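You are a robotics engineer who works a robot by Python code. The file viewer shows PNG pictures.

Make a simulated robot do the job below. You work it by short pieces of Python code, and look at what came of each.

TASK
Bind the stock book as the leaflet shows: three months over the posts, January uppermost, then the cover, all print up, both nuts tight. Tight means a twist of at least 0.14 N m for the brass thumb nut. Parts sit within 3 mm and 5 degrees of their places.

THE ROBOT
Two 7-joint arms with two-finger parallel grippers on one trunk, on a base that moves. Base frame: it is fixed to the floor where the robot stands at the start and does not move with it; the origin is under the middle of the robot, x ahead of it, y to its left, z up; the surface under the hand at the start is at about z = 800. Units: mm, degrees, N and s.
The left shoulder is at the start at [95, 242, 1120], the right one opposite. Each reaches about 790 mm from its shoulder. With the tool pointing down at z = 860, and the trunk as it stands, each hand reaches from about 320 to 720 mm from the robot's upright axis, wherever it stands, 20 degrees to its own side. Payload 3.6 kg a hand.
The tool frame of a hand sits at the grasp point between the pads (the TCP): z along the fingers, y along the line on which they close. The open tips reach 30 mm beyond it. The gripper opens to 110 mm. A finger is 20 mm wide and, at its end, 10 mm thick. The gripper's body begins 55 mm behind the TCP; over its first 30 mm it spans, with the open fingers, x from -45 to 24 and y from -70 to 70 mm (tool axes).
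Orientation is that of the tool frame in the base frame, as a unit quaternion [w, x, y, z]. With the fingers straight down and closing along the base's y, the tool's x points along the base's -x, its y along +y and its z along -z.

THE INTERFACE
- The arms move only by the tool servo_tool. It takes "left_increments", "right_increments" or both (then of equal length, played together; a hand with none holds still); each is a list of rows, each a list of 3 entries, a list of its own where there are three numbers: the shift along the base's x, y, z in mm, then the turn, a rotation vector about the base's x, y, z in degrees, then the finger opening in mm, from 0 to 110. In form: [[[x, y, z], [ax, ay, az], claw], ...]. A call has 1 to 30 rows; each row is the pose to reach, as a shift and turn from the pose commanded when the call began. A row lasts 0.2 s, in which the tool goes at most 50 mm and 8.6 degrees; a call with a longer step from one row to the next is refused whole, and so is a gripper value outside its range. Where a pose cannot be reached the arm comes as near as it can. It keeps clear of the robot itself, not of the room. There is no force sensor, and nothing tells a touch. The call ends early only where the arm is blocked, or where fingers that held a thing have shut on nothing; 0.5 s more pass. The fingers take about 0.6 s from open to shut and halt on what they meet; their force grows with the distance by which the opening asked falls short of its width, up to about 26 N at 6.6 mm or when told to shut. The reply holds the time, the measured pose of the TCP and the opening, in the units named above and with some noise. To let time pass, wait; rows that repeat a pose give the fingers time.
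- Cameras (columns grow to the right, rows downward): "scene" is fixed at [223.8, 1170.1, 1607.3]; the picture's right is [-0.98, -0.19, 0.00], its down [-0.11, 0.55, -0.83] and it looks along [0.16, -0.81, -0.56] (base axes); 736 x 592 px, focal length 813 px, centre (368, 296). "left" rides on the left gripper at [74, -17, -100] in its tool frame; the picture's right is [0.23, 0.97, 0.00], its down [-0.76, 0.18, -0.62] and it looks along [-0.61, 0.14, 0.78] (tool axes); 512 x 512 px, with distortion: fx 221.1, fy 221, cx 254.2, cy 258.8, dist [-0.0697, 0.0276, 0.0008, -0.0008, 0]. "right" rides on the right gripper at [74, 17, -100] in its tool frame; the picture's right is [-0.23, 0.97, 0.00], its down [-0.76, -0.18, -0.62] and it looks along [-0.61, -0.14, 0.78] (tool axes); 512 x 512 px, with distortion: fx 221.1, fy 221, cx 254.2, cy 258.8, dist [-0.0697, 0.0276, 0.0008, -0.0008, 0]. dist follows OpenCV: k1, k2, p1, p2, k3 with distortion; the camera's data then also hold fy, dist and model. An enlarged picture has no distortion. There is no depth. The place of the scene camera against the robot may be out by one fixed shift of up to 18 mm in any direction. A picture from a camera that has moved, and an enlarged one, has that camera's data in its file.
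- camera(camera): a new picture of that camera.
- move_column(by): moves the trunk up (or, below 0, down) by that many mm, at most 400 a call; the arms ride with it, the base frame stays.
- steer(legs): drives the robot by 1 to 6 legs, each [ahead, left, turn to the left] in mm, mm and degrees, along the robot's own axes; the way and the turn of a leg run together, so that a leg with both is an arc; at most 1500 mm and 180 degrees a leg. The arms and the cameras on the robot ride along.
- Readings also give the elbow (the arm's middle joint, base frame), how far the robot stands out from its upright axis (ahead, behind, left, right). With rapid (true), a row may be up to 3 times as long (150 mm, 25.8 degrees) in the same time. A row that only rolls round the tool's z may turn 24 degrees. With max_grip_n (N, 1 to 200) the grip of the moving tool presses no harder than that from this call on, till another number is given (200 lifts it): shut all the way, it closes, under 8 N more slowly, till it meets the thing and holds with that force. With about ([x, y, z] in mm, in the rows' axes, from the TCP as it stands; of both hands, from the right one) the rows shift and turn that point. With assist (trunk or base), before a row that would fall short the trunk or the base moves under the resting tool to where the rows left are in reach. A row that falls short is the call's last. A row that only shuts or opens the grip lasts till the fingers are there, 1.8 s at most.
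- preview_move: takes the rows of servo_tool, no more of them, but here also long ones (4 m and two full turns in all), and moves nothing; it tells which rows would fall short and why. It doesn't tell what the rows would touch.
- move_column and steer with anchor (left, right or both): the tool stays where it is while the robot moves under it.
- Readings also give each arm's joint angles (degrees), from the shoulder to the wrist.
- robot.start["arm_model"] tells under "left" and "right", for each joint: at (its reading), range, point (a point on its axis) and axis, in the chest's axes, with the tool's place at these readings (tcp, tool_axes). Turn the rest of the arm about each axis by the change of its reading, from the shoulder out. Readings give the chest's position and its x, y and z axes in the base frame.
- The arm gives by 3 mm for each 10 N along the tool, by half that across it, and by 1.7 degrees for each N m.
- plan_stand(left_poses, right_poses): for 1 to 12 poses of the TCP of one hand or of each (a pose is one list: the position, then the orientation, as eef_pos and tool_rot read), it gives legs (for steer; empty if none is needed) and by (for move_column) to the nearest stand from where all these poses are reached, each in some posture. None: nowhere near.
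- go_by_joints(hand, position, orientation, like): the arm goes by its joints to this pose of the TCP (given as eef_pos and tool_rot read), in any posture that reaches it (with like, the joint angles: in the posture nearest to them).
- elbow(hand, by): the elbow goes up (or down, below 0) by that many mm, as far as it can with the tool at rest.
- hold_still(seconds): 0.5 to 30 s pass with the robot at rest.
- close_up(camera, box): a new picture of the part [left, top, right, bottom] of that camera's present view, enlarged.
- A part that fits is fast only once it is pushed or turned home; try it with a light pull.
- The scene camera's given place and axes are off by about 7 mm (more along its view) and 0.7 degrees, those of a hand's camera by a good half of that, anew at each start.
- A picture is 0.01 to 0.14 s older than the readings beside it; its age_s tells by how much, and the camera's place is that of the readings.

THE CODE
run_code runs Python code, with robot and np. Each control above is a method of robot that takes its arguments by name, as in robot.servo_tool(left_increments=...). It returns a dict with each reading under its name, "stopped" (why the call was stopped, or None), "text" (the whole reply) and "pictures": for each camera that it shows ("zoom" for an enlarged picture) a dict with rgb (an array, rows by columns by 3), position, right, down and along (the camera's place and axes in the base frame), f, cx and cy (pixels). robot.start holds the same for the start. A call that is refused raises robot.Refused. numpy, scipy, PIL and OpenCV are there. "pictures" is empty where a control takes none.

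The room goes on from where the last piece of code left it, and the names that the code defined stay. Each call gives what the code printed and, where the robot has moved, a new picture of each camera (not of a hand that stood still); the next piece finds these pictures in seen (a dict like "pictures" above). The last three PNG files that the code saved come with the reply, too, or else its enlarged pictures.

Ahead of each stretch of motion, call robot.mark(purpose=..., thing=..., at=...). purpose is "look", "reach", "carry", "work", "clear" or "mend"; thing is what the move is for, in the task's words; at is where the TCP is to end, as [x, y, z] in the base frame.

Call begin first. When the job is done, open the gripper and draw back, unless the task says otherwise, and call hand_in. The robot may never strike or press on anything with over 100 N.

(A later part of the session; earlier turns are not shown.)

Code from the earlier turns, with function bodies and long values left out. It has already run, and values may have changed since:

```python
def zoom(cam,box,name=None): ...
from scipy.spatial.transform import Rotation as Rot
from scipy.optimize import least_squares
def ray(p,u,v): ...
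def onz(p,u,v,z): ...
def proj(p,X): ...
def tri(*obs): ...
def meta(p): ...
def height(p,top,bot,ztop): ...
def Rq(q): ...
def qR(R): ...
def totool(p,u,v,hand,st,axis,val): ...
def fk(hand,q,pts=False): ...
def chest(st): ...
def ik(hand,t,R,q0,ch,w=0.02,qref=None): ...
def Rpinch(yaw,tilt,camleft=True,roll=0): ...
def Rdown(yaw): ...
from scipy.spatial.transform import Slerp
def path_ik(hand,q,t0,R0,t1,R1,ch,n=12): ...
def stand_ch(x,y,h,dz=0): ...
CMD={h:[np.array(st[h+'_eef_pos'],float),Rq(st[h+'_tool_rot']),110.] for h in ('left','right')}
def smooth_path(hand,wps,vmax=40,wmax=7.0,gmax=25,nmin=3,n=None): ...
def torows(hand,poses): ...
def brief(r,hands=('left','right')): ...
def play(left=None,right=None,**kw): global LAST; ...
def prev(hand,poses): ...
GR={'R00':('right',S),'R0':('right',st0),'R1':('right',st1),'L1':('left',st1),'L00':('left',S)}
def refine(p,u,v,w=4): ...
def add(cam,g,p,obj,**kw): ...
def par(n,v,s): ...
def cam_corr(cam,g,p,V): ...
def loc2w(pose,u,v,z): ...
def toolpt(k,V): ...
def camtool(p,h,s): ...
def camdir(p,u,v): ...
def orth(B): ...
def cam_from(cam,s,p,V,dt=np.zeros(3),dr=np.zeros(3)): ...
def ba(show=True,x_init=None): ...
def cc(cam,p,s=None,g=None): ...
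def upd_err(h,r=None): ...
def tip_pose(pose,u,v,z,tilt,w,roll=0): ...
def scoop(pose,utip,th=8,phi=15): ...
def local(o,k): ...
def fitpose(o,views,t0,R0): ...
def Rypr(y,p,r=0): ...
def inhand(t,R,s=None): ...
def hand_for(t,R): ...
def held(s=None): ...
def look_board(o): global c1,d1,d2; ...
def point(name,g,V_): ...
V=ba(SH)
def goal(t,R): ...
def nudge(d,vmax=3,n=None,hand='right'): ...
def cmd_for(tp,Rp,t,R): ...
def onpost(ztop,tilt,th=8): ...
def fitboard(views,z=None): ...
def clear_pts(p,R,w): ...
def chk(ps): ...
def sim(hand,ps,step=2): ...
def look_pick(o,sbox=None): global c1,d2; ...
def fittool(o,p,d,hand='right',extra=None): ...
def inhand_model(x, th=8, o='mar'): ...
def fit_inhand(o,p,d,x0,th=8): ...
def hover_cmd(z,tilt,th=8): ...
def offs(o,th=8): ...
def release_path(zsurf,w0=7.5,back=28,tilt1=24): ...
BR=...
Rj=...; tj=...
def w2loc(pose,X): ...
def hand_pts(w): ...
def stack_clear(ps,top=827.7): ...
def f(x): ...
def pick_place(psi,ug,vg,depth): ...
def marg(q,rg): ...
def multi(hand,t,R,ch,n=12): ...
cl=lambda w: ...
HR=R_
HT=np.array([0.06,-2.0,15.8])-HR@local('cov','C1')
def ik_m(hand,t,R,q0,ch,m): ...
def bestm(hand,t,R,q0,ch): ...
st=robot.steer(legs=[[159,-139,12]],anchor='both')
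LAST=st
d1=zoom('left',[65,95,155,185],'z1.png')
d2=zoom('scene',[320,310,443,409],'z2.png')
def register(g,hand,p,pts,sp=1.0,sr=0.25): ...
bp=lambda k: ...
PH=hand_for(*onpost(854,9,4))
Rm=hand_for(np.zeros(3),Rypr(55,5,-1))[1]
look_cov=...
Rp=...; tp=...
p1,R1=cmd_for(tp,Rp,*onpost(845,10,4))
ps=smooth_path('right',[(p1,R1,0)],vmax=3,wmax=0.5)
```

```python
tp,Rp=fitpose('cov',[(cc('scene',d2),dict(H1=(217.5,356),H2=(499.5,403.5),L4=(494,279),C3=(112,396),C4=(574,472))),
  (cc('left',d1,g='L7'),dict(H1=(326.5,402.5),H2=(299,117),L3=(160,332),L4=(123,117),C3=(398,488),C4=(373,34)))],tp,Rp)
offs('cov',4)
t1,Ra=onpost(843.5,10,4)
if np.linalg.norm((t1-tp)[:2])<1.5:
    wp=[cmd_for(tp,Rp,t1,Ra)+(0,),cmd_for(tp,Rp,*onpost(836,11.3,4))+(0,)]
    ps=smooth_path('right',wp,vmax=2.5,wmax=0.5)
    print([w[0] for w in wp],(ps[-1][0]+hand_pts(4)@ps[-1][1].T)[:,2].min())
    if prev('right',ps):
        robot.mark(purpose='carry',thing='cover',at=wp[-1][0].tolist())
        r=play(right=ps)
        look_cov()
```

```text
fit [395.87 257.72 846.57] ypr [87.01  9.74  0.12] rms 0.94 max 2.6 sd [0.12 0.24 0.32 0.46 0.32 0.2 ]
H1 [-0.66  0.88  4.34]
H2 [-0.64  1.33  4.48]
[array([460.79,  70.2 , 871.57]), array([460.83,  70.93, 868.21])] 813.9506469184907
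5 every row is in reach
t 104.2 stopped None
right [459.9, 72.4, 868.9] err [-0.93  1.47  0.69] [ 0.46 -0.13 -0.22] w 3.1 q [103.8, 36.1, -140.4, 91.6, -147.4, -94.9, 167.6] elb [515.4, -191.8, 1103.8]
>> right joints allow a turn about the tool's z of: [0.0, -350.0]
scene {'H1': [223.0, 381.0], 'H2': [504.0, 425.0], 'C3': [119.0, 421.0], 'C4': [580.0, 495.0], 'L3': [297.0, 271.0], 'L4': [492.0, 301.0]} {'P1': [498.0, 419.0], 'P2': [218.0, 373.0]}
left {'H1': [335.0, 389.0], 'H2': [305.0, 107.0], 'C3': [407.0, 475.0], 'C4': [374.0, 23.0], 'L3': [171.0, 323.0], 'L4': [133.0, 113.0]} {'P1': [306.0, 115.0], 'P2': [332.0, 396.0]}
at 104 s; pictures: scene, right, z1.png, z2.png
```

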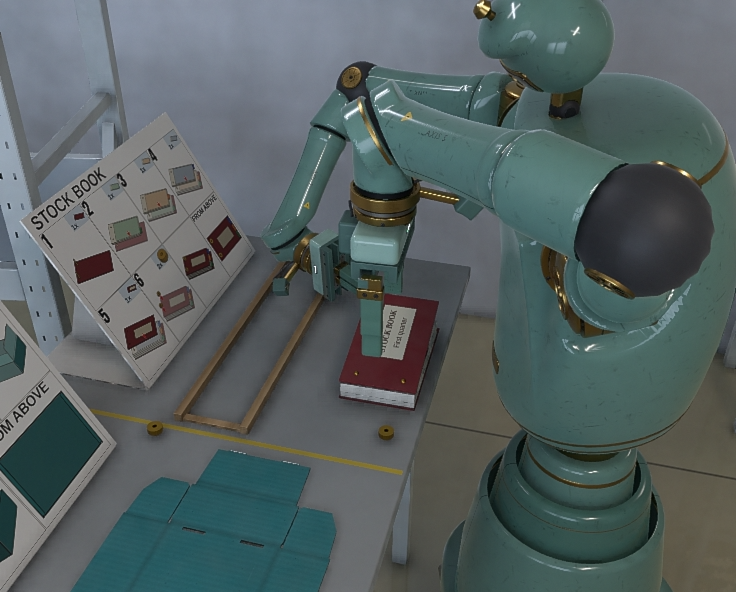

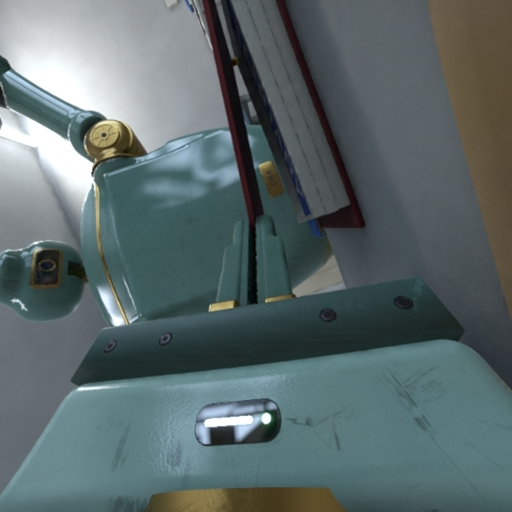

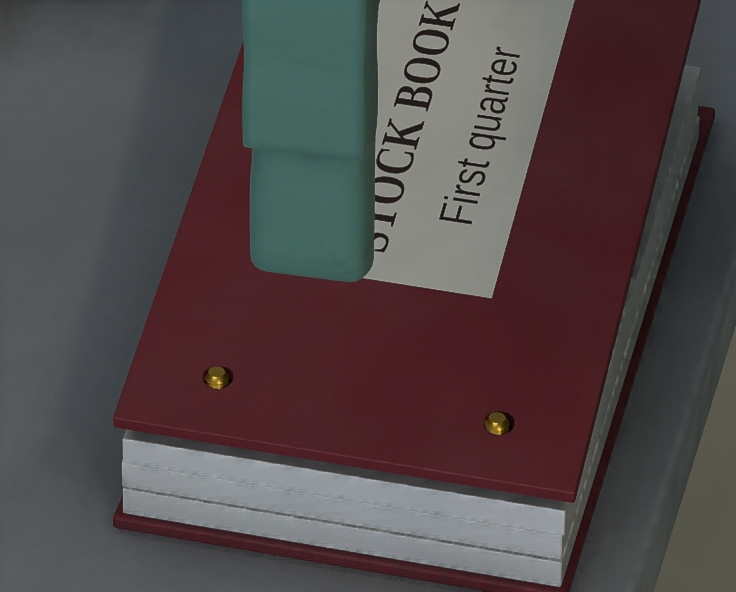

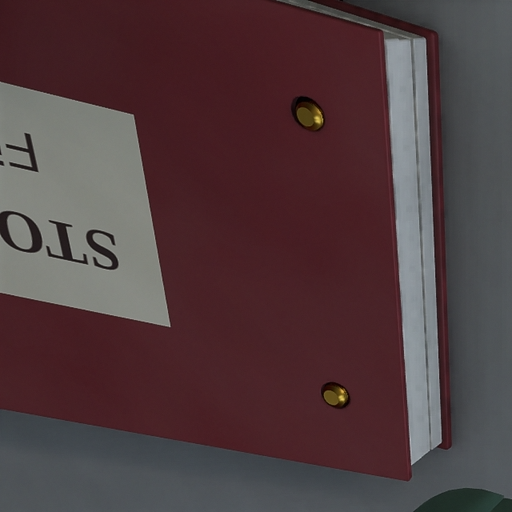

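```python
p0,R0,_=CMD['right'];ub=np.array([np.cos(np.radians(BR[2])),np.sin(np.radians(BR[2])),0])
ps=[(p0+ub*k,R0,w) for w,k in ((13,0.2),(19,0.4),(26,0.6),(33,0.8),(40,1),(46,1),(50,0.5))]+[(p0-ub*b,R0,50) for b in (2,6,11,16,20,23)]
if prev('right',ps):
    robot.mark(purpose='clear',thing='cover',at=ps[-1][0].tolist())
    r=play(right=ps)
    d2=zoom('scene',[320,310,443,409],'z1.png');d1=zoom('left',[65,95,155,185],'z2.png')
    c1=zoom('right',[240,120,400,280],'z3.png')
```

```text
13 every row is in reach
t 107.5 stopped None
right [459.1, 49.4, 868.3] err [-0.66  1.44  0.09] [-0.31 -0.08 -0.3 ] w 50.5 q [104.9, 38.7, -142.3, 92.3, -148.1, -96.8, 167.8] elb [509.4, -207.4, 1112.0]
>> right joints allow a turn about the tool's z of: [0.0, -350.0]
at 108 s; pictures: scene, right, z1.png, z2.png, z3.png
```

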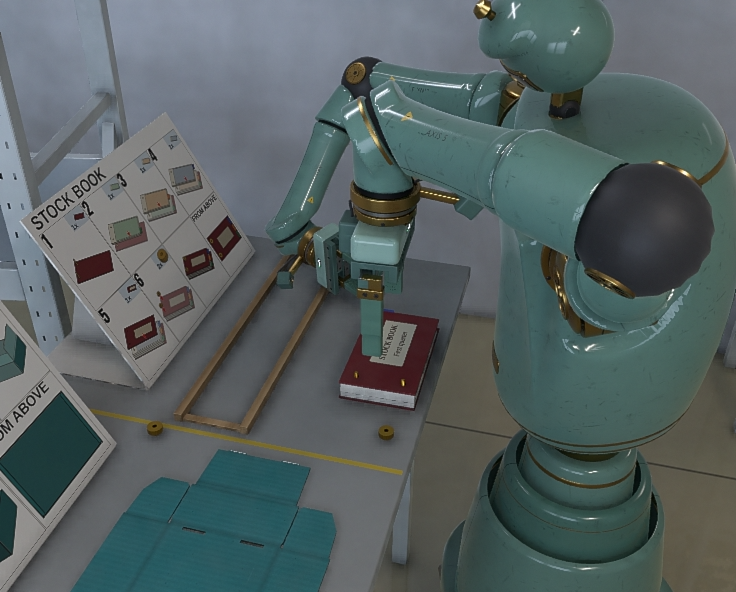

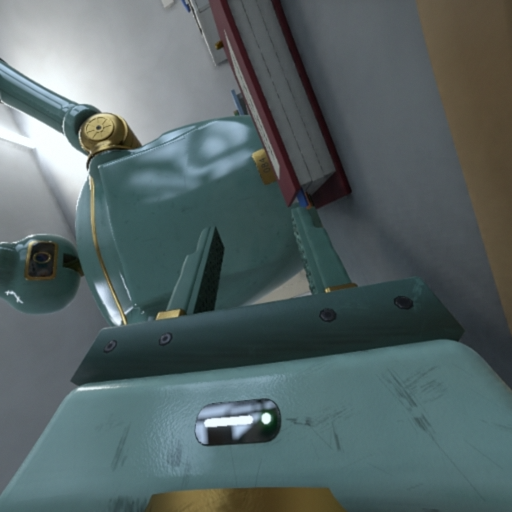

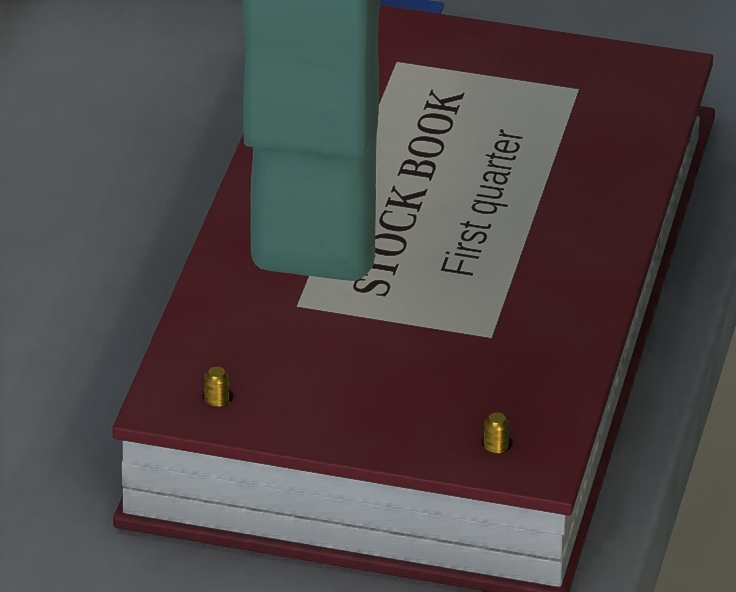

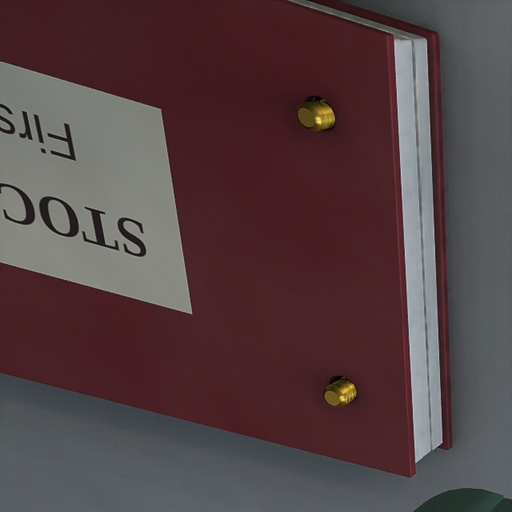

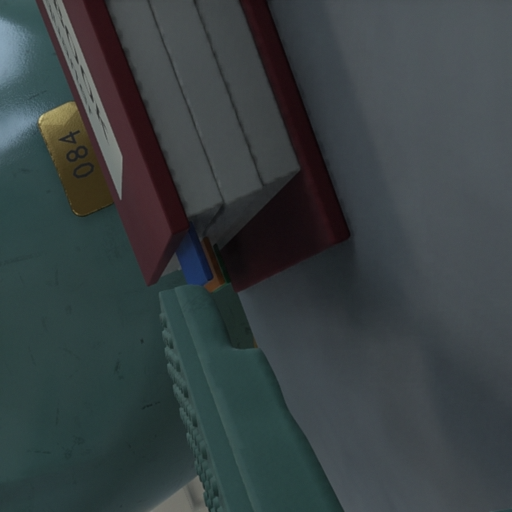

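```python
BR=fitboard([(cc('scene',d2),dict(P1=(497,416.5),P2=(217,370.5))),(cc('left',d1,g='L7'),dict(P1=(306,116.5),P2=(333,397)))])
tc,Rc_=fitpose('cov',[(cc('scene',d2),dict(L4=(491,338),L3=(297,306),L1=(396,62),L2=(579,90),C3=(113,428),C4=(570,503),C2=(713,55))),
  (cc('left',d1,g='L7'),dict(L3=(192,314),L4=(161,109),C3=(410,476),C4=(387,36)))],[BR[0],BR[1],832.5],Rypr(87,0))
for tgt,yw in (([371,337,900],0),([371,337,900],-60),([371,337,900],60)):
    ps=smooth_path('left',[(tgt,Rdown(yw),50)]);prev('left',ps)
ch=chest(LAST)
ql=np.array(LAST['left_joint angles']);print(ql)
for nm,t1 in (('above nut1',[371,337,960]),('nut1',[371,337,833]),('post1',[361.5,258,865]),('nut2',[689,394,833])):
    print(nm)
    for q0 in ([130,12,-141,133,94,-46,114],[100,14,-110,130,110,-90,130],[73,17,-80,130,121,-138,149],[110,14,-110,130,-120,84,-99]):
        q,e,p=ik('left',t1,Rdown(0),np.array(q0,float),ch,w=0.01);print('  ',np.round(q),round(e,1),np.round(p[3]))
```

```text
board [396.79 256.02  87.42] res [-0.3  1.4 -0.4  1.8 -0.9 -0.1 -1.4  0.2]
fit [396.13 255.82 832.59] ypr [87.14 -0.   -0.1 ] rms 0.92 max 2.1 sd [0.17 0.32 0.43 0.14 0.25 0.09]
8 every row is in reach
12 every row is in reach
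12 every row is in reach
[ -1.6 127.5  42.4 132.1 162.9 -98.8  75.9]
above nut1
   [ 150.   29. -131.  142.  126.  -61.   95.] 0.0 [ 299.  561. 1318.]
   [119.  41. -99. 142. 129. -98. 117.] 0.0 [ 327.  621. 1189.]
   [  87.   38.  -68.  142.  144. -136.  141.] 0.0 [ 340.  612. 1065.]
   [ 125.   40. -106.  142. -107.   91. -121.] 0.0 [ 323.  616. 1213.]
nut1
   [ 131.   17. -144.  138.   88.  -47.  114.] 0.0 [ 381.  519. 1248.]
   [ 101.   39. -112.  138.   98.  -90.  117.] 0.0 [ 344.  614. 1104.]
   [  59.   39.  -69.  138.  113. -137.  128.] 0.0 [281. 602. 951.]
   [ 111.   34. -123.  138. -128.   78. -108.] 0.0 [ 359.  597. 1149.]
post1
   [ 135.    4. -132.  136.  101.  -47.  121.] 0.0 [ 393.  445. 1274.]
   [ 105.   21. -108.  136.  107.  -91.  131.] 0.0 [ 403.  535. 1128.]
   [  72.   23.  -80.  136.  121. -138.  148.] 0.0 [361. 537. 976.]
   [ 111.   19. -113.  136. -123.   83.  -99.] 0.0 [ 406.  526. 1156.]
nut2
   [ 102.    9. -117.   48.  133.  -84.   48.] 0.0 [ 426.  478. 1109.]
   [ 94.  11. -94.  48. 117. -96.  54.] 0.0 [ 419.  487. 1074.]
   [  83.   10.  -68.   48.  100. -111.   58.] 0.0 [ 412.  478. 1032.]
   [ 107.   11. -124.   57.  -90.   75. -170.] 13.8 [ 422.  488. 1130.]
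at 108 s; pictures: scene
```

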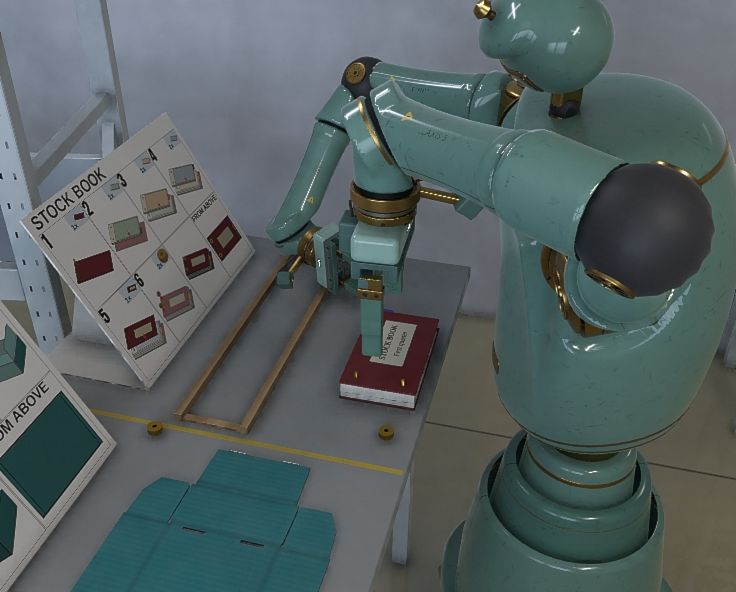

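```python
N1=V['nut1'].copy();N2=V['nut2'].copy();P1w=bp('P1');P2w=bp('P2');print(N1,N2,P1w,P2w)
for yw in (0,-20,30):
    seq=[([371,337,900],yw),([371,337,833],yw),([371,337,890],yw),([361.8,257.6,890],yw),([361.8,257.6,868],yw),([361.8,257.6,868],yw-120),([361.8,257.6,868],yw-240)]
    rows=[[(np.array(p)-CMD['left'][0]).tolist(),[0,0,y],50] for p,y in seq]
    print(yw,robot.preview_move(left_increments=rows)['text'])
    seq=[([371,337,900],yw),([371,337,833],yw),([371,337,890],yw),([431.8,254.6,890],yw),([431.8,254.6,868],yw),([431.8,254.6,900],yw),([689,394,900],yw),([689,394,833],yw)]
    rows=[[(np.array(p)-CMD['left'][0]).tolist(),[0,0,y],50] for p,y in seq]
    print(yw,robot.preview_move(left_increments=rows)['text'])
def jpath(q0,q1):
    for s in np.linspace(0,1,9):
        t,R,pts=fk('left',q0+(q1-q0)*s,True);print(np.round(ch[1]@t+ch[0]),np.round((ch[1]@R)[:,2],2),np.round(ch[1]@pts[3]+ch[0]))
jpath(ql,np.array([119,41,-99,142,129,-98,117.]))
```

```text
[371.16 337.12 812.32] [688.66 394.38 812.12] [361.82 257.6  840.19] [431.75 254.45 840.19]
0 left hand would fall short: row 4, 5, 6, 7 (row 4: joint 1, 2 at its end (1 is at the shoulder); short by 58.0 mm and 0.0 degrees; another posture of the arm reaches the last pose; with assist the robot looks for a place from which the rows are in reach)
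0 left hand would fall short: row 4, 5, 6, 7, 8 (row 4: joint 1, 2 at its end (1 is at the shoulder); short by 76.0 mm and 0.0 degrees; another posture of the arm reaches the last pose; with assist the robot looks for a place from which the rows are in reach)
-20 left hand would fall short: row 4, 5, 6, 7 (row 4: joint 1, 2 at its end (1 is at the shoulder); short by 58.0 mm and 0.0 degrees; another posture of the arm reaches the last pose; with assist the robot looks for a place from which the rows are in reach)
-20 left hand would fall short: row 4, 5, 6, 7, 8 (row 4: joint 1, 2 at its end (1 is at the shoulder); short by 76.0 mm and 0.0 degrees; another posture of the arm reaches the last pose; with assist the robot looks for a place from which the rows are in reach)
30 left hand would fall short: row 4, 5, 6, 7 (row 4: joint 1, 2 at its end (1 is at the shoulder); short by 58.0 mm and 0.0 degrees; another posture of the arm reaches the last pose; with assist the robot looks for a place from which the rows are in reach)
30 left hand would fall short: row 4, 5, 6, 7, 8 (row 4: joint 1, 2 at its end (1 is at the shoulder); short by 76.0 mm and 0.0 degrees; another posture of the arm reaches the last pose; with assist the robot looks for a place from which the rows are in reach)
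[ 360.  445. 1105.] [-0.  0. -1.] [ 145.  636. 1316.]
[ 351.  491. 1096.] [ 0.08 -0.09 -0.99] [  91.  663. 1273.]
[ 346.  509. 1073.] [ 0.14 -0.22 -0.97] [  66.  684. 1215.]
[ 352.  498. 1045.] [ 0.16 -0.35 -0.92] [  74.  698. 1155.]
[ 365.  462. 1023.] [ 0.13 -0.45 -0.89] [ 111.  704. 1109.]
[ 376.  413. 1008.] [ 0.07 -0.48 -0.88] [ 168.  699. 1088.]
[378. 366. 996.] [ 0.   -0.41 -0.91] [ 232.  684. 1096.]
[373. 336. 981.] [-0.03 -0.25 -0.97] [ 289.  657. 1133.]
[370. 337. 963.] [ 0.01  0.   -1.  ] [ 327.  620. 1191.]
at 108 s; pictures: scene
```

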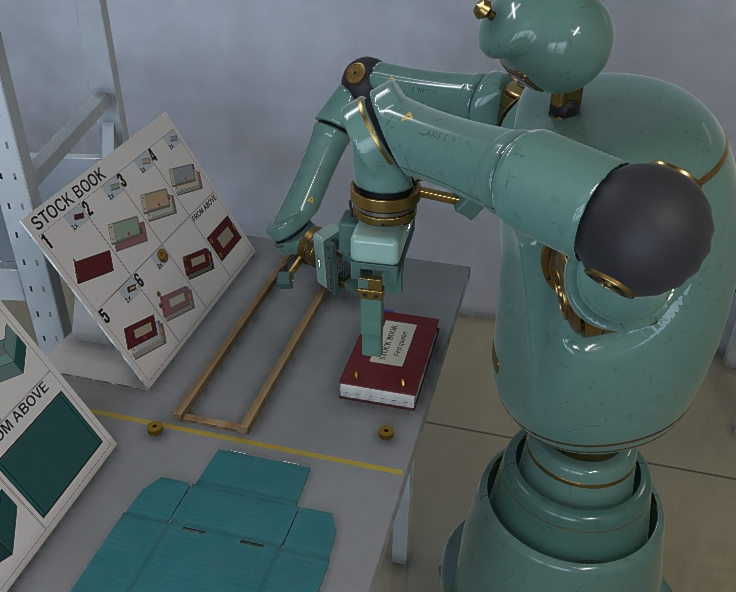

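```python
robot.mark(purpose='reach',thing='brass thumb nut',at=[371.2,337.1,834])
st=robot.go_by_joints(hand='left',position=[371,337,905],orientation=qR(Rdown(30)),like=[112,38,-107,141,113,-88,147]);LAST=st
print(st['text'])
CMD['left'][0]=np.array([371,337,905.]);CMD['left'][1]=Rdown(30)
brief(st)
pl=robot.camera(camera='left')['pictures']['left']
def zoom_at(cam,X,half=43,name=None,g=None):
    p=robot.camera(camera=cam)['pictures'][cam];u,v=proj(cc(cam,p,g=g),X)[0]
    W,H=(736,592) if cam=='scene' else (512,512);hx=half*W/H
    u=np.clip(u,hx,W-hx);v=np.clip(v,half,H-half)
    return zoom(cam,[float(u-hx),float(v-half),float(u+hx),float(v+half)],name)
n1=zoom_at('left',N1,name='z1.png');print(proj(cc('left',n1),N1))
n2=zoom_at('left',(P1w+P2w)/2,half=75,name='z2.png');print(proj(cc('left',n2),[P1w,P2w]))
```

```text
t: 111.9
left_eef_pos: [371.2, 337.9, 904.5]
left_tool_rot: [-0.002, -0.26, 0.966, 0.001]
left_gripper_width: 110.0
left_joint angles: [115.8, 38.8, -109.8, 141.6, 114.3, -89.1, 145.7]
left_elbow: [338.8, 612.5, 1170.7]
right_eef_pos: [459.3, 49.5, 868.2]
right_tool_rot: [-0.563, 0.679, 0.301, -0.362]
right_gripper_width: 50.5
right_joint angles: [105.2, 38.8, -142.4, 92.6, -148.1, -96.7, 167.8]
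right_elbow: [511.1, -205.9, 1109.4]
trunk travel left (down, up): [-238.0, 525.0]
robot x, y, heading: [85.5, 133.1, 11.7]
stands out: [548.0, 314.0, 486.0, 502.0]
chest position: [156.0, 151.1, 1122.7]
chest axes: [[0.957, 0.1995, -0.2106], [-0.204, 0.979, 0.0001], [0.2062, 0.0428, 0.9776]]
t 111.9 stopped None
left [371.2, 337.9, 904.5] err [ 0.2  0.9 -0.5] [0.05 0.25 0.13] w 110.0 q [115.8, 38.8, -109.8, 141.6, 114.3, -89.1, 145.7] elb [338.8, 612.5, 1170.7]
right [459.3, 49.5, 868.2] err [-0.46  1.54 -0.01] [-0.24 -0.04 -0.26] w 50.5 q [105.2, 38.8, -142.4, 92.6, -148.1, -96.7, 167.8] elb [511.1, -205.9, 1109.4]
[[255.65 260.05]]
[[350.48 107.43]
 [182.48 380.68]]
at 112 s; pictures: scene, left, z1.png, z2.png
```

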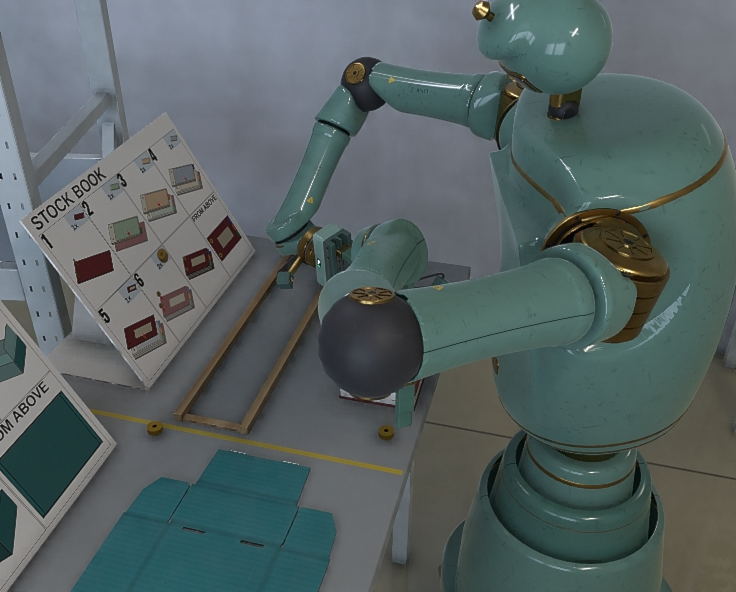

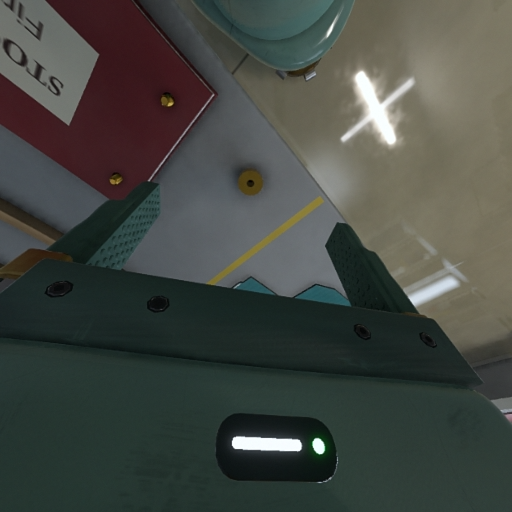

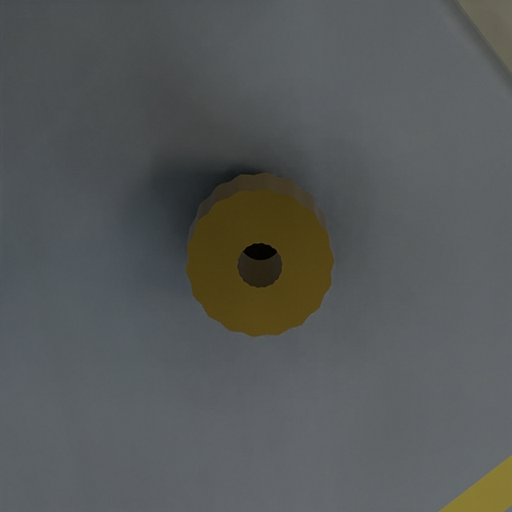

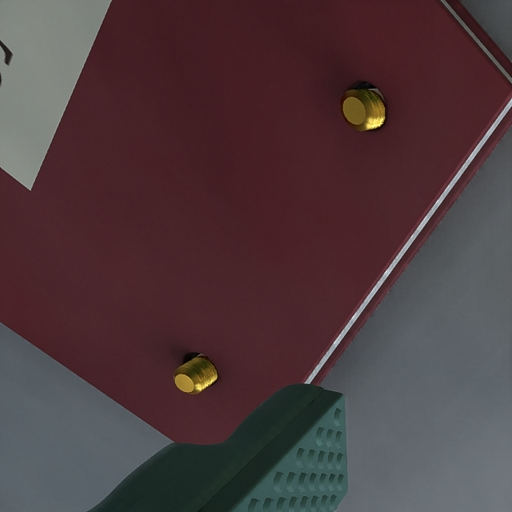

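```python
def Rhold(yaw=100,tilt=25): return Rpinch(yaw,tilt,False)
RH=Rhold();hold_p=loc2w(BR,-140,0,832.6)-RH@np.array([0,10,30.]);print(hold_p)
p0,R0,_=CMD['right']
Rm=Slerp([0,1],Rot.from_matrix([R0,RH]))(0.35).as_matrix()
psr=smooth_path('right',[([446,56,876],Rm,14),(hold_p+[0,0,4],RH,0)],n=16)
stack_clear(psr,832.6)
psl=smooth_path('left',[([371.2,337.2,835.5],Rdown(30),38)],n=16)
okr=prev('right',psr);okl=prev('left',psl);sim('right',psr,4)
seq=[([371,337,833],30),([371,337,890],30),([361.8,257.6,890],30),([361.8,257.6,868],30),([361.8,257.6,868],-120),([361.8,257.6,868],-270)]
print(robot.preview_move(left_increments=[[(np.array(p)-CMD['left'][0]).tolist(),[0,0,y-30],30] for p,y in seq])['text'])
if okr and okl:
    robot.mark(purpose='reach',thing='brass thumb nut',at=[371.2,337.2,834])
    r=play(left=psl,right=psr)
    n1=zoom_at('left',N1,half=55,name='z1.png');print(proj(cc('left',n1),N1))
    c1=zoom_at('right',(P1w+P2w)/2+[0,-40,0],half=60,name='z2.png');print(proj(cc('right',c1),[P1w,P2w]))
    d2=zoom_at('scene',N1,half=50,name='z3.png')
```

```text
[394.47  93.55 854.34]
stack [ 0.   0.   3.7  8.8 13.8 18.  18.7 18.3 17.4 16.  13.9 11.3  8.5  6.1  4.5  4. ]
16 right hand would fall short: row 11 (row 11: joint 3, 5 at its end (1 is at the shoulder); short by 9.0 mm and 4.0 degrees; another posture of the arm reaches the last pose; with assist the robot looks for a place from which the rows are in reach)
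16 every row is in reach
0 [ 105.   39. -142.   93. -148.  -97.  168.] 0.0 [ 510. -209. 1110.] [617. -56. 888.]
4 [ 111.   46. -145.  104. -154.  -78.  162.] 0.0 [ 492. -244. 1130.] [584. -77. 912.]
8 [ 113.   56. -145.  118. -162.  -51.  153.] 5.2 [ 462. -285. 1130.] [526. -89. 927.]
12 [ 110.   62. -145.  134. -162.  -17.  132.] 0.6 [ 440. -309. 1118.] [448. -82. 939.]
15 [ 102.   64. -138.  138. -162.   -7.  124.] 0.0 [ 429. -318. 1098.] [424. -76. 939.]
left hand would fall short: row 3, 4, 5, 6 (row 3: the arm would meet the robot's body; short by 22.0 mm and 0.0 degrees; another posture of the arm reaches the last pose; with assist the robot looks for a place from which the rows are in reach)
at 112 s; pictures: scene
```

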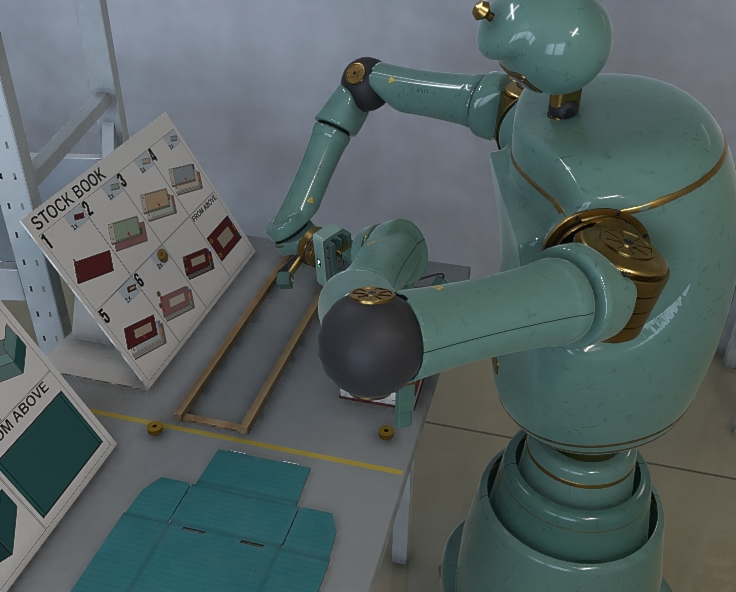

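```python
def pv(seq,hand='left'):
    y0=np.degrees(Rot.from_matrix(CMD[hand][1]@Rdown(0).T).as_rotvec()[2]) if YAWL is None else YAWL
    return robot.preview_move(left_increments=[[(np.array(p)-CMD['left'][0]).tolist(),[0,0,y-y0],30] for p,y in seq])['text']
YAWL=30
for yw in (30,15,0,-20,-50):
  for P in (P1w,P2w):
    seq=[([371,337,833],yw),([371,337,880],yw),([P[0],P[1],880],yw),([P[0],P[1],868],yw),([P[0],P[1],868],yw-100),([P[0],P[1],868],-200),([P[0],P[1],862],-270)]
    print(yw,P[0].round(),pv(seq)[:150])
```

```text
30 362.0 left hand would fall short: row 3, 4, 5, 6, 7 (row 3: the arm would meet the robot's body; short by 20.0 mm and 0.0 degrees; another posture of the ar
30 432.0 every row is in reach
15 362.0 left hand would fall short: row 3, 4, 5, 6 (row 3: the arm would meet the robot's body; short by 23.0 mm and 0.0 degrees; another posture of the arm r
15 432.0 every row is in reach
0 362.0 left hand would fall short: row 3, 4, 5 (row 3: the arm would meet the robot's body; short by 18.0 mm and 0.0 degrees; another posture of the arm reac
0 432.0 every row is in reach
-20 362.0 every row is in reach
-20 432.0 every row is in reach
-50 362.0 every row is in reach
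-50 432.0 every row is in reach
at 112 s; pictures: scene
```

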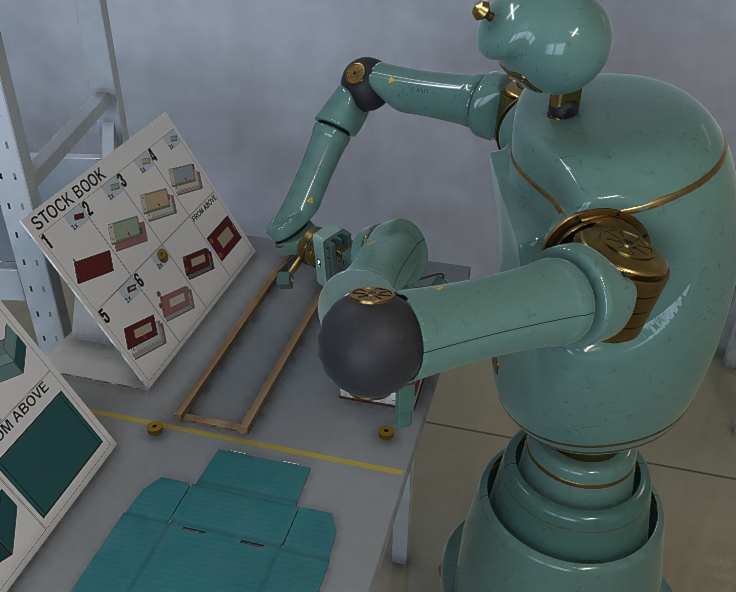

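```python
RH=Rhold(125,14);hold_p=loc2w(BR,-148,-15,832.6)-RH@np.array([0,10,30.]);print(hold_p)
p0,R0,_=CMD['right']
Rm=Slerp([0,1],Rot.from_matrix([R0,RH]))(0.3).as_matrix()
psr=smooth_path('right',[([453,52,872],Rm,14),(hold_p+[0,0,4],RH,0)],n=12,vmax=12,gmax=12)
stack_clear(psr,832.6);print(np.round([(p+hand_pts(w)@R.T)[:,2].min() for p,R,w in psr]))
print(np.round([np.r_[w2loc(BR,p+R@np.array([10,w/2+10,30])),(p+R@np.array([10,w/2+10,30]))[2]] for p,R,w in psr]).T)
psl=smooth_path('left',[([371.2,337.2,835.5],Rdown(30),38)],n=12)
okr=prev('right',psr);okl=prev('left',psl);sim('right',psr,4)
if okr and okl:
    robot.mark(purpose='reach',thing='brass thumb nut',at=[371.2,337.2,834])
    r=play(left=psl,right=psr)
    n1=zoom_at('left',N1,half=55,name='z1.png');print(proj(cc('left',n1),N1))
    c1=zoom('right',[190,50,370,270],'z2.png');print(proj(cc('right',c1),[P1w,P2w]))
    d2=zoom_at('scene',N1,half=50,name='z3.png')
```

```text
[420.42  85.63 849.56]
stack [ 0.   1.1  6.1 11.2 15.9 17.2 16.3 14.  10.7  7.2  4.8  4. ]
[815. 816. 818. 820. 821. 822. 822. 820. 818. 814. 812. 812.]
[[-187. -187. -185. -182. -179. -176. -171. -164. -156. -148. -144. -142.]
 [ -52.  -52.  -52.  -51.  -49.  -47.  -44.  -39.  -34.  -28.  -24.  -23.]
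 [ 830.  834.  839.  844.  849.  850.  849.  847.  843.  840.  837.  837.]]
12 every row is in reach
12 every row is in reach
0 [ 105.   39. -142.   93. -148.  -97.  168.] 0.0 [ 511. -208. 1110.] [618. -56. 888.]
4 [ 108.   43. -143.   99. -152.  -87.  163.] 0.0 [ 501. -228. 1119.] [600. -67. 900.]
8 [ 108.   49. -143.  110. -158.  -64.  150.] 0.0 [ 486. -254. 1118.] [551. -71. 903.]
11 [ 106.   50. -142.  115. -160.  -53.  144.] 0.0 [ 482. -260. 1110.] [526. -65. 899.]
t 114.6 stopped None
left [372.3, 336.5, 834.5] err [ 1.1 -0.7 -1. ] [0.05 0.25 0.13] w 38.9 q [104.4, 37.0, -115.3, 138.0, 98.6, -86.7, 146.7] elb [351.5, 610.4, 1116.3]
right [419.0, 87.4, 854.2] err [-1.42  1.77  0.64] [ 0.19 -0.22 -0.06] w 0.1 q [105.8, 49.5, -142.0, 115.0, -159.1, -52.6, 142.9] elb [481.7, -258.1, 1107.6]
>> left joints allow a turn about the tool's z of: [320.0, -20.0]
>> right joints allow a turn about the tool's z of: [30.0, -320.0]
[[255.79 258.83]]
[[115.42 195.08]
 [ 76.34  26.16]]
at 115 s; pictures: scene, right, left, z1.png, z2.png, z3.png
```

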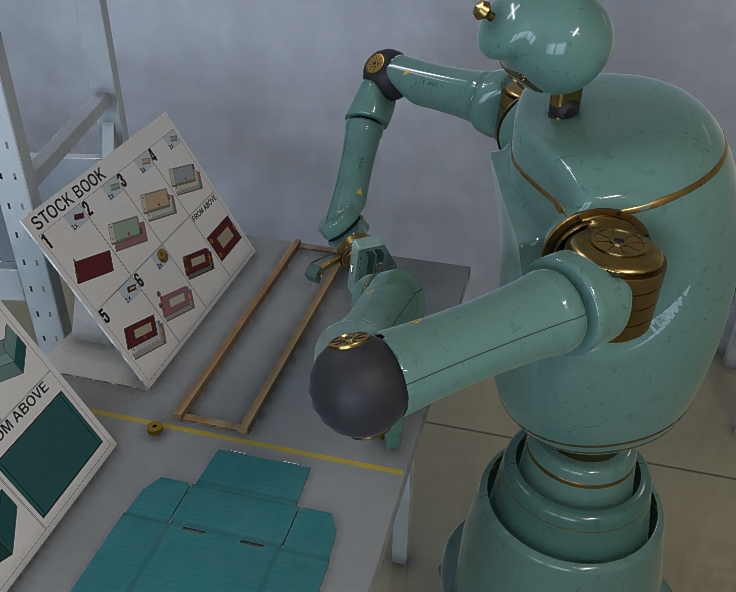

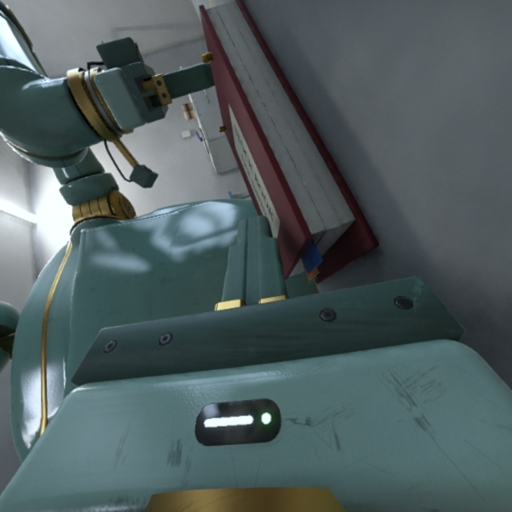

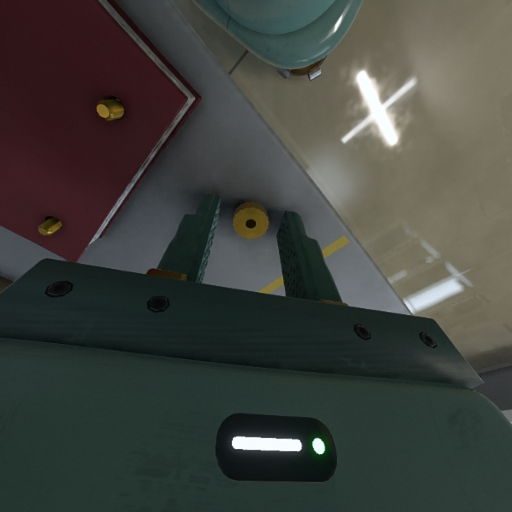

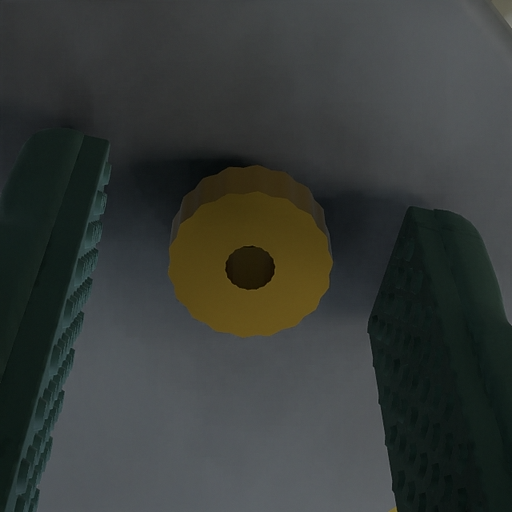

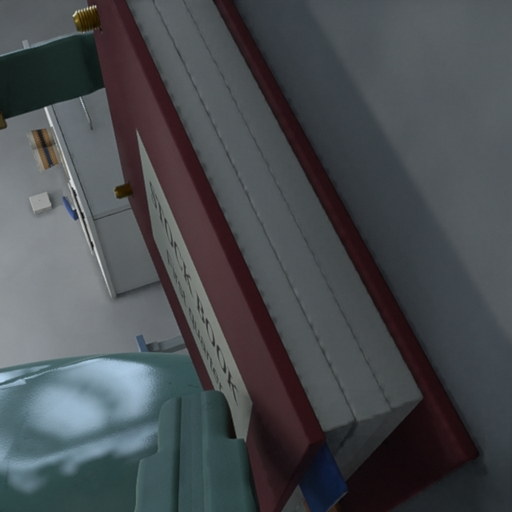

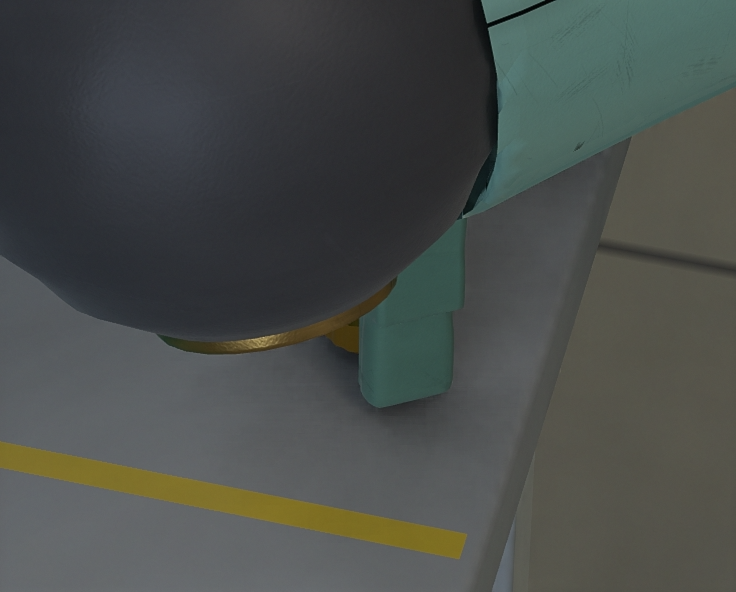

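```python
IDL={'left_eef_pos':[0,0,0],'left_tool_rot':[1,0,0,0]}
CT=cam_from('left',IDL,n1,V)
print(proj(CT,[[9.58,19.6,28.75],[-9.58,19.6,28.75],[9.58,-19.6,28.75]]))
def nut_in_tool(p,uv,zs):
    CT=cam_from('left',IDL,p,V)
    for z in zs:
        X=onz(CT,*uv,z);a=np.linspace(0,2*np.pi,60);c=proj(CT,X+11*np.c_[np.cos(a),np.sin(a),0*a])
        print(X,'box',c.min(0),c.max(0))
nut_in_tool(n1,(250,268),(21,22,23,24))
pl=seen['left'];n2=zoom('left',[25,75,225,275],'z1.png')
print(proj(cc('left',n2),[P1w,P2w,tc+Rc_@local('cov','C4')]))
```

```text
[[404.32 204.76]
 [363.97 322.17]
 [115.68 142.52]]
[-0.26  0.46 21.  ] box [166.72 190.66] [333.15 337.79]
[-0.81  0.58 22.  ] box [167.43 191.34] [332.45 337.23]
[-1.36  0.69 23.  ] box [168.12 192.02] [331.76 336.68]
[-1.91  0.81 24.  ] box [168.8  192.67] [331.09 336.14]
[[201.27  84.26]
 [ 50.59 395.25]
 [415.94  54.67]]
at 115 s; pictures: z1.png
```

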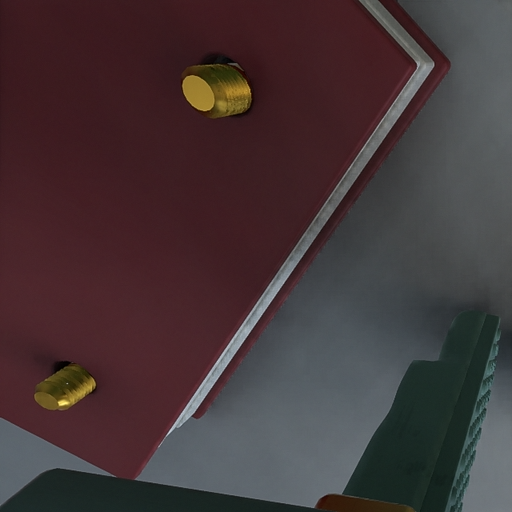

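```python
def register2(g,hand,views,sp=1.0,sr=0.25):
    GR[g]=(hand,LAST)
    def f(x):
        res=[]
        for p,pts in views:
            cam=cam_from(hand,LAST,p,V,x[:3],x[3:]);res+=[(proj(cam,X)[0]-uv)/1.5 for X,uv in pts]
        return np.r_[np.concatenate(res),x[:3]/sp,x[3:]/sr]
    r=least_squares(f,np.zeros(6));V[g+'_t']=r.x[:3];V[g+'_r']=r.x[3:]
    R=Rot.from_rotvec(np.radians(r.x[3:])).as_matrix()@Rq(LAST[hand+'_tool_rot']);t=np.array(LAST[hand+'_eef_pos'])+r.x[:3]
    print(g,r.x,'res',r.fun[:-6].round(1),'true',t,'minus cmd',t-CMD[hand][0]);return t,R
t,R=register2('L8','left',[(n1,[(N1,(250,268))]),(n2,[(P1w,(198,93)),(P2w,(46,401))])])
l=R.T@(N1-t);print(l)
X=onz(CT,250,268,l[2]);print(X)
d=R@np.array([X[0],X[1],0]);d[2]=-(l[2]-21.0)
print(d)
p1=CMD['left'][0]+d;R1=CMD['left'][1]
robot.mark(purpose='reach',thing='brass thumb nut',at=p1.tolist())
r=play(left=[(CMD['left'][0]+d*0.6,R1,34),(p1,R1,28),(p1,R1,24),(p1,R1,0)])
n1=zoom('left',[205,178,295,268],'z1.png')
```

```text
L8 [-1.23 -0.18 -0.57  0.05  0.11  0.11] res [ 0.1 -0.1 -0.3 -0.2  0.5  0. ] true [371.07 336.32 833.93] minus cmd [-0.13 -0.88 -1.57]
[-0.58  0.56 21.61]
[-0.6   0.53 21.61]
[ 0.25  0.76 -0.61]
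t 116.2 stopped None
left [373.8, 336.3, 835.1] err [ 2.35 -1.66  0.21] [ 0.14 -0.08  0.27] w 20.6 q [104.5, 37.2, -115.4, 138.1, 98.2, -86.8, 146.8] elb [353.3, 608.7, 1118.6]
>> left joints allow a turn about the tool's z of: [320.0, -20.0]
at 116 s; pictures: scene, left, z1.png
```

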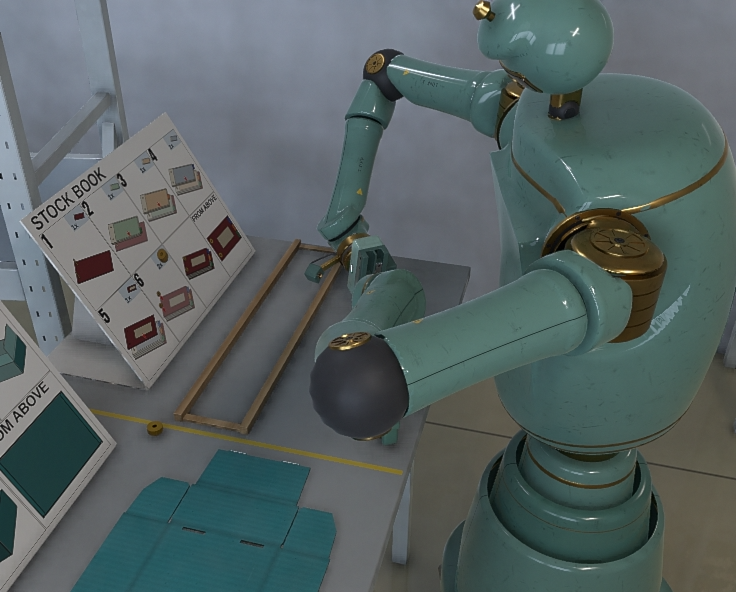

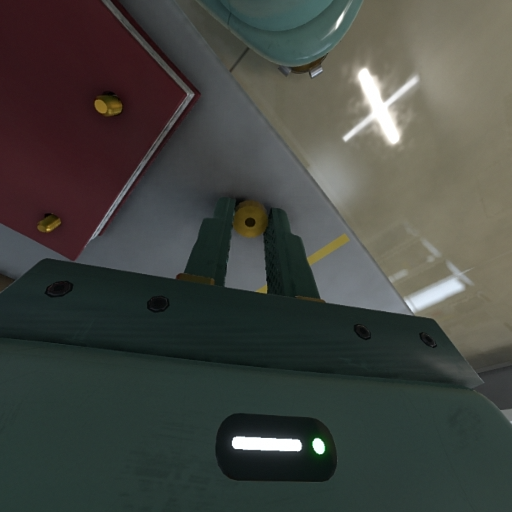

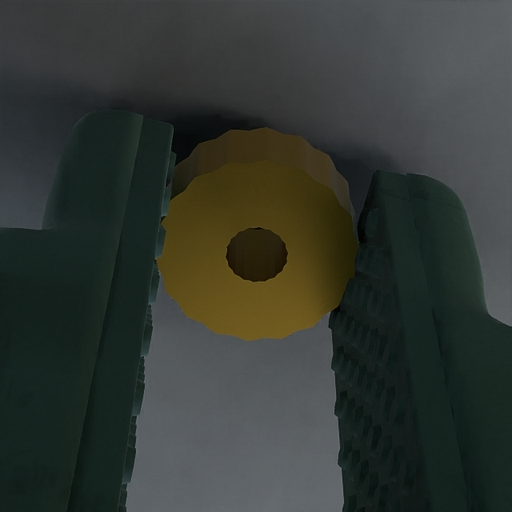

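```python
nut_in_tool(n1,(257,254.5),(21,21.5,22))
cv=lambda k:tc+Rc_@local('cov',k)
print(proj(cc('right',c1),[cv('L3'),cv('L1'),cv('C1'),bp('Bfm')]))
tr,Rr=register2('R8','right',[(c1,[(P2w,(74,21)),(P1w,(115,192)),(cv('L3'),(137,129)),(cv('L1'),(252,403)),(cv('C1'),(310,446))])])
low=min((tr+Rr@np.array([x,y,z]))[2] for x in (-9,9) for y,z in ((9.5,27),(14.5,1)));print('finger low point',low)
dz=832.6-low-1.5;print(dz)
psl=smooth_path('left',[(CMD['left'][0]+[3,-4,42],Rdown(30),0),([405,291,895],Rdown(30),0),([P2w[0],P2w[1]+0.8,895],Rdown(30),0)],vmax=16)
psr=smooth_path('right',[(CMD['right'][0]+[0,0,np.clip(dz,-8,-3)],CMD['right'][1],0)],n=len(psl))
if prev('left',psl):
    robot.mark(purpose='carry',thing='brass thumb nut',at=[P2w[0],P2w[1],872])
    r=play(left=psl,right=psr)
    n1=zoom('left',[195,150,305,260],'z1.png');print(proj(cc('left',n1),P2w))
    n2=zoom('left',[130,40,400,230],'z2.png');print(proj(cc('left',n2),[P1w,cv('L3'),cv('L4'),cv('C4')]))
    c1=zoom('right',[140,10,260,140],'z3.png');print(proj(cc('right',c1),[P1w,P2w]))
```

```text
[ 0.65 -0.09 21.  ] box [154.25 158.62] [359.57 340.98]
[ 0.38 -0.04 21.5 ] box [154.68 159.04] [359.14 340.64]
[ 0.11  0.02 22.  ] box [155.11 159.46] [358.71 340.29]
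[[135.42 130.2 ]
 [250.16 401.84]
 [304.83 446.23]
 [463.2  458.85]]
R8 [-0.86  0.64  0.48 -0.13 -0.05  0.26] res [ 1.   1.   0.1  0.7 -0.8 -1.3  0.3 -1.  -0.6  0.6] true [418.34  88.04 854.68] minus cmd [-2.08  2.4   1.12]
finger low point 838.8932745466777
-7.793274546677708
12 every row is in reach
t 119.0 stopped None
left [431.1, 254.4, 893.9] err [-0.65 -0.85 -1.1 ] [-0.11 -0.03  0.13] w 20.6 q [111.7, 20.0, -106.7, 123.1, 116.2, -87.9, 145.8] elb [401.0, 529.7, 1164.1]
right [419.7, 86.8, 848.1] err [-0.72  1.17  2.33] [0.19 0.31 0.05] w 0.1 q [104.2, 48.7, -141.7, 113.0, -158.3, -54.1, 142.6] elb [481.2, -253.7, 1106.5]
>> left joints allow a turn about the tool's z of: [350.0, -80.0]
>> right joints allow a turn about the tool's z of: [30.0, -320.0]
[[256.3  245.28]]
[[380.61 243.02]
 [170.71 283.82]
 [276.72 159.47]
 [460.65 228.84]]
[[312.66 479.75]
 [238.14 204.32]]
at 119 s; pictures: scene, right, left, z1.png, z2.png, z3.png
```

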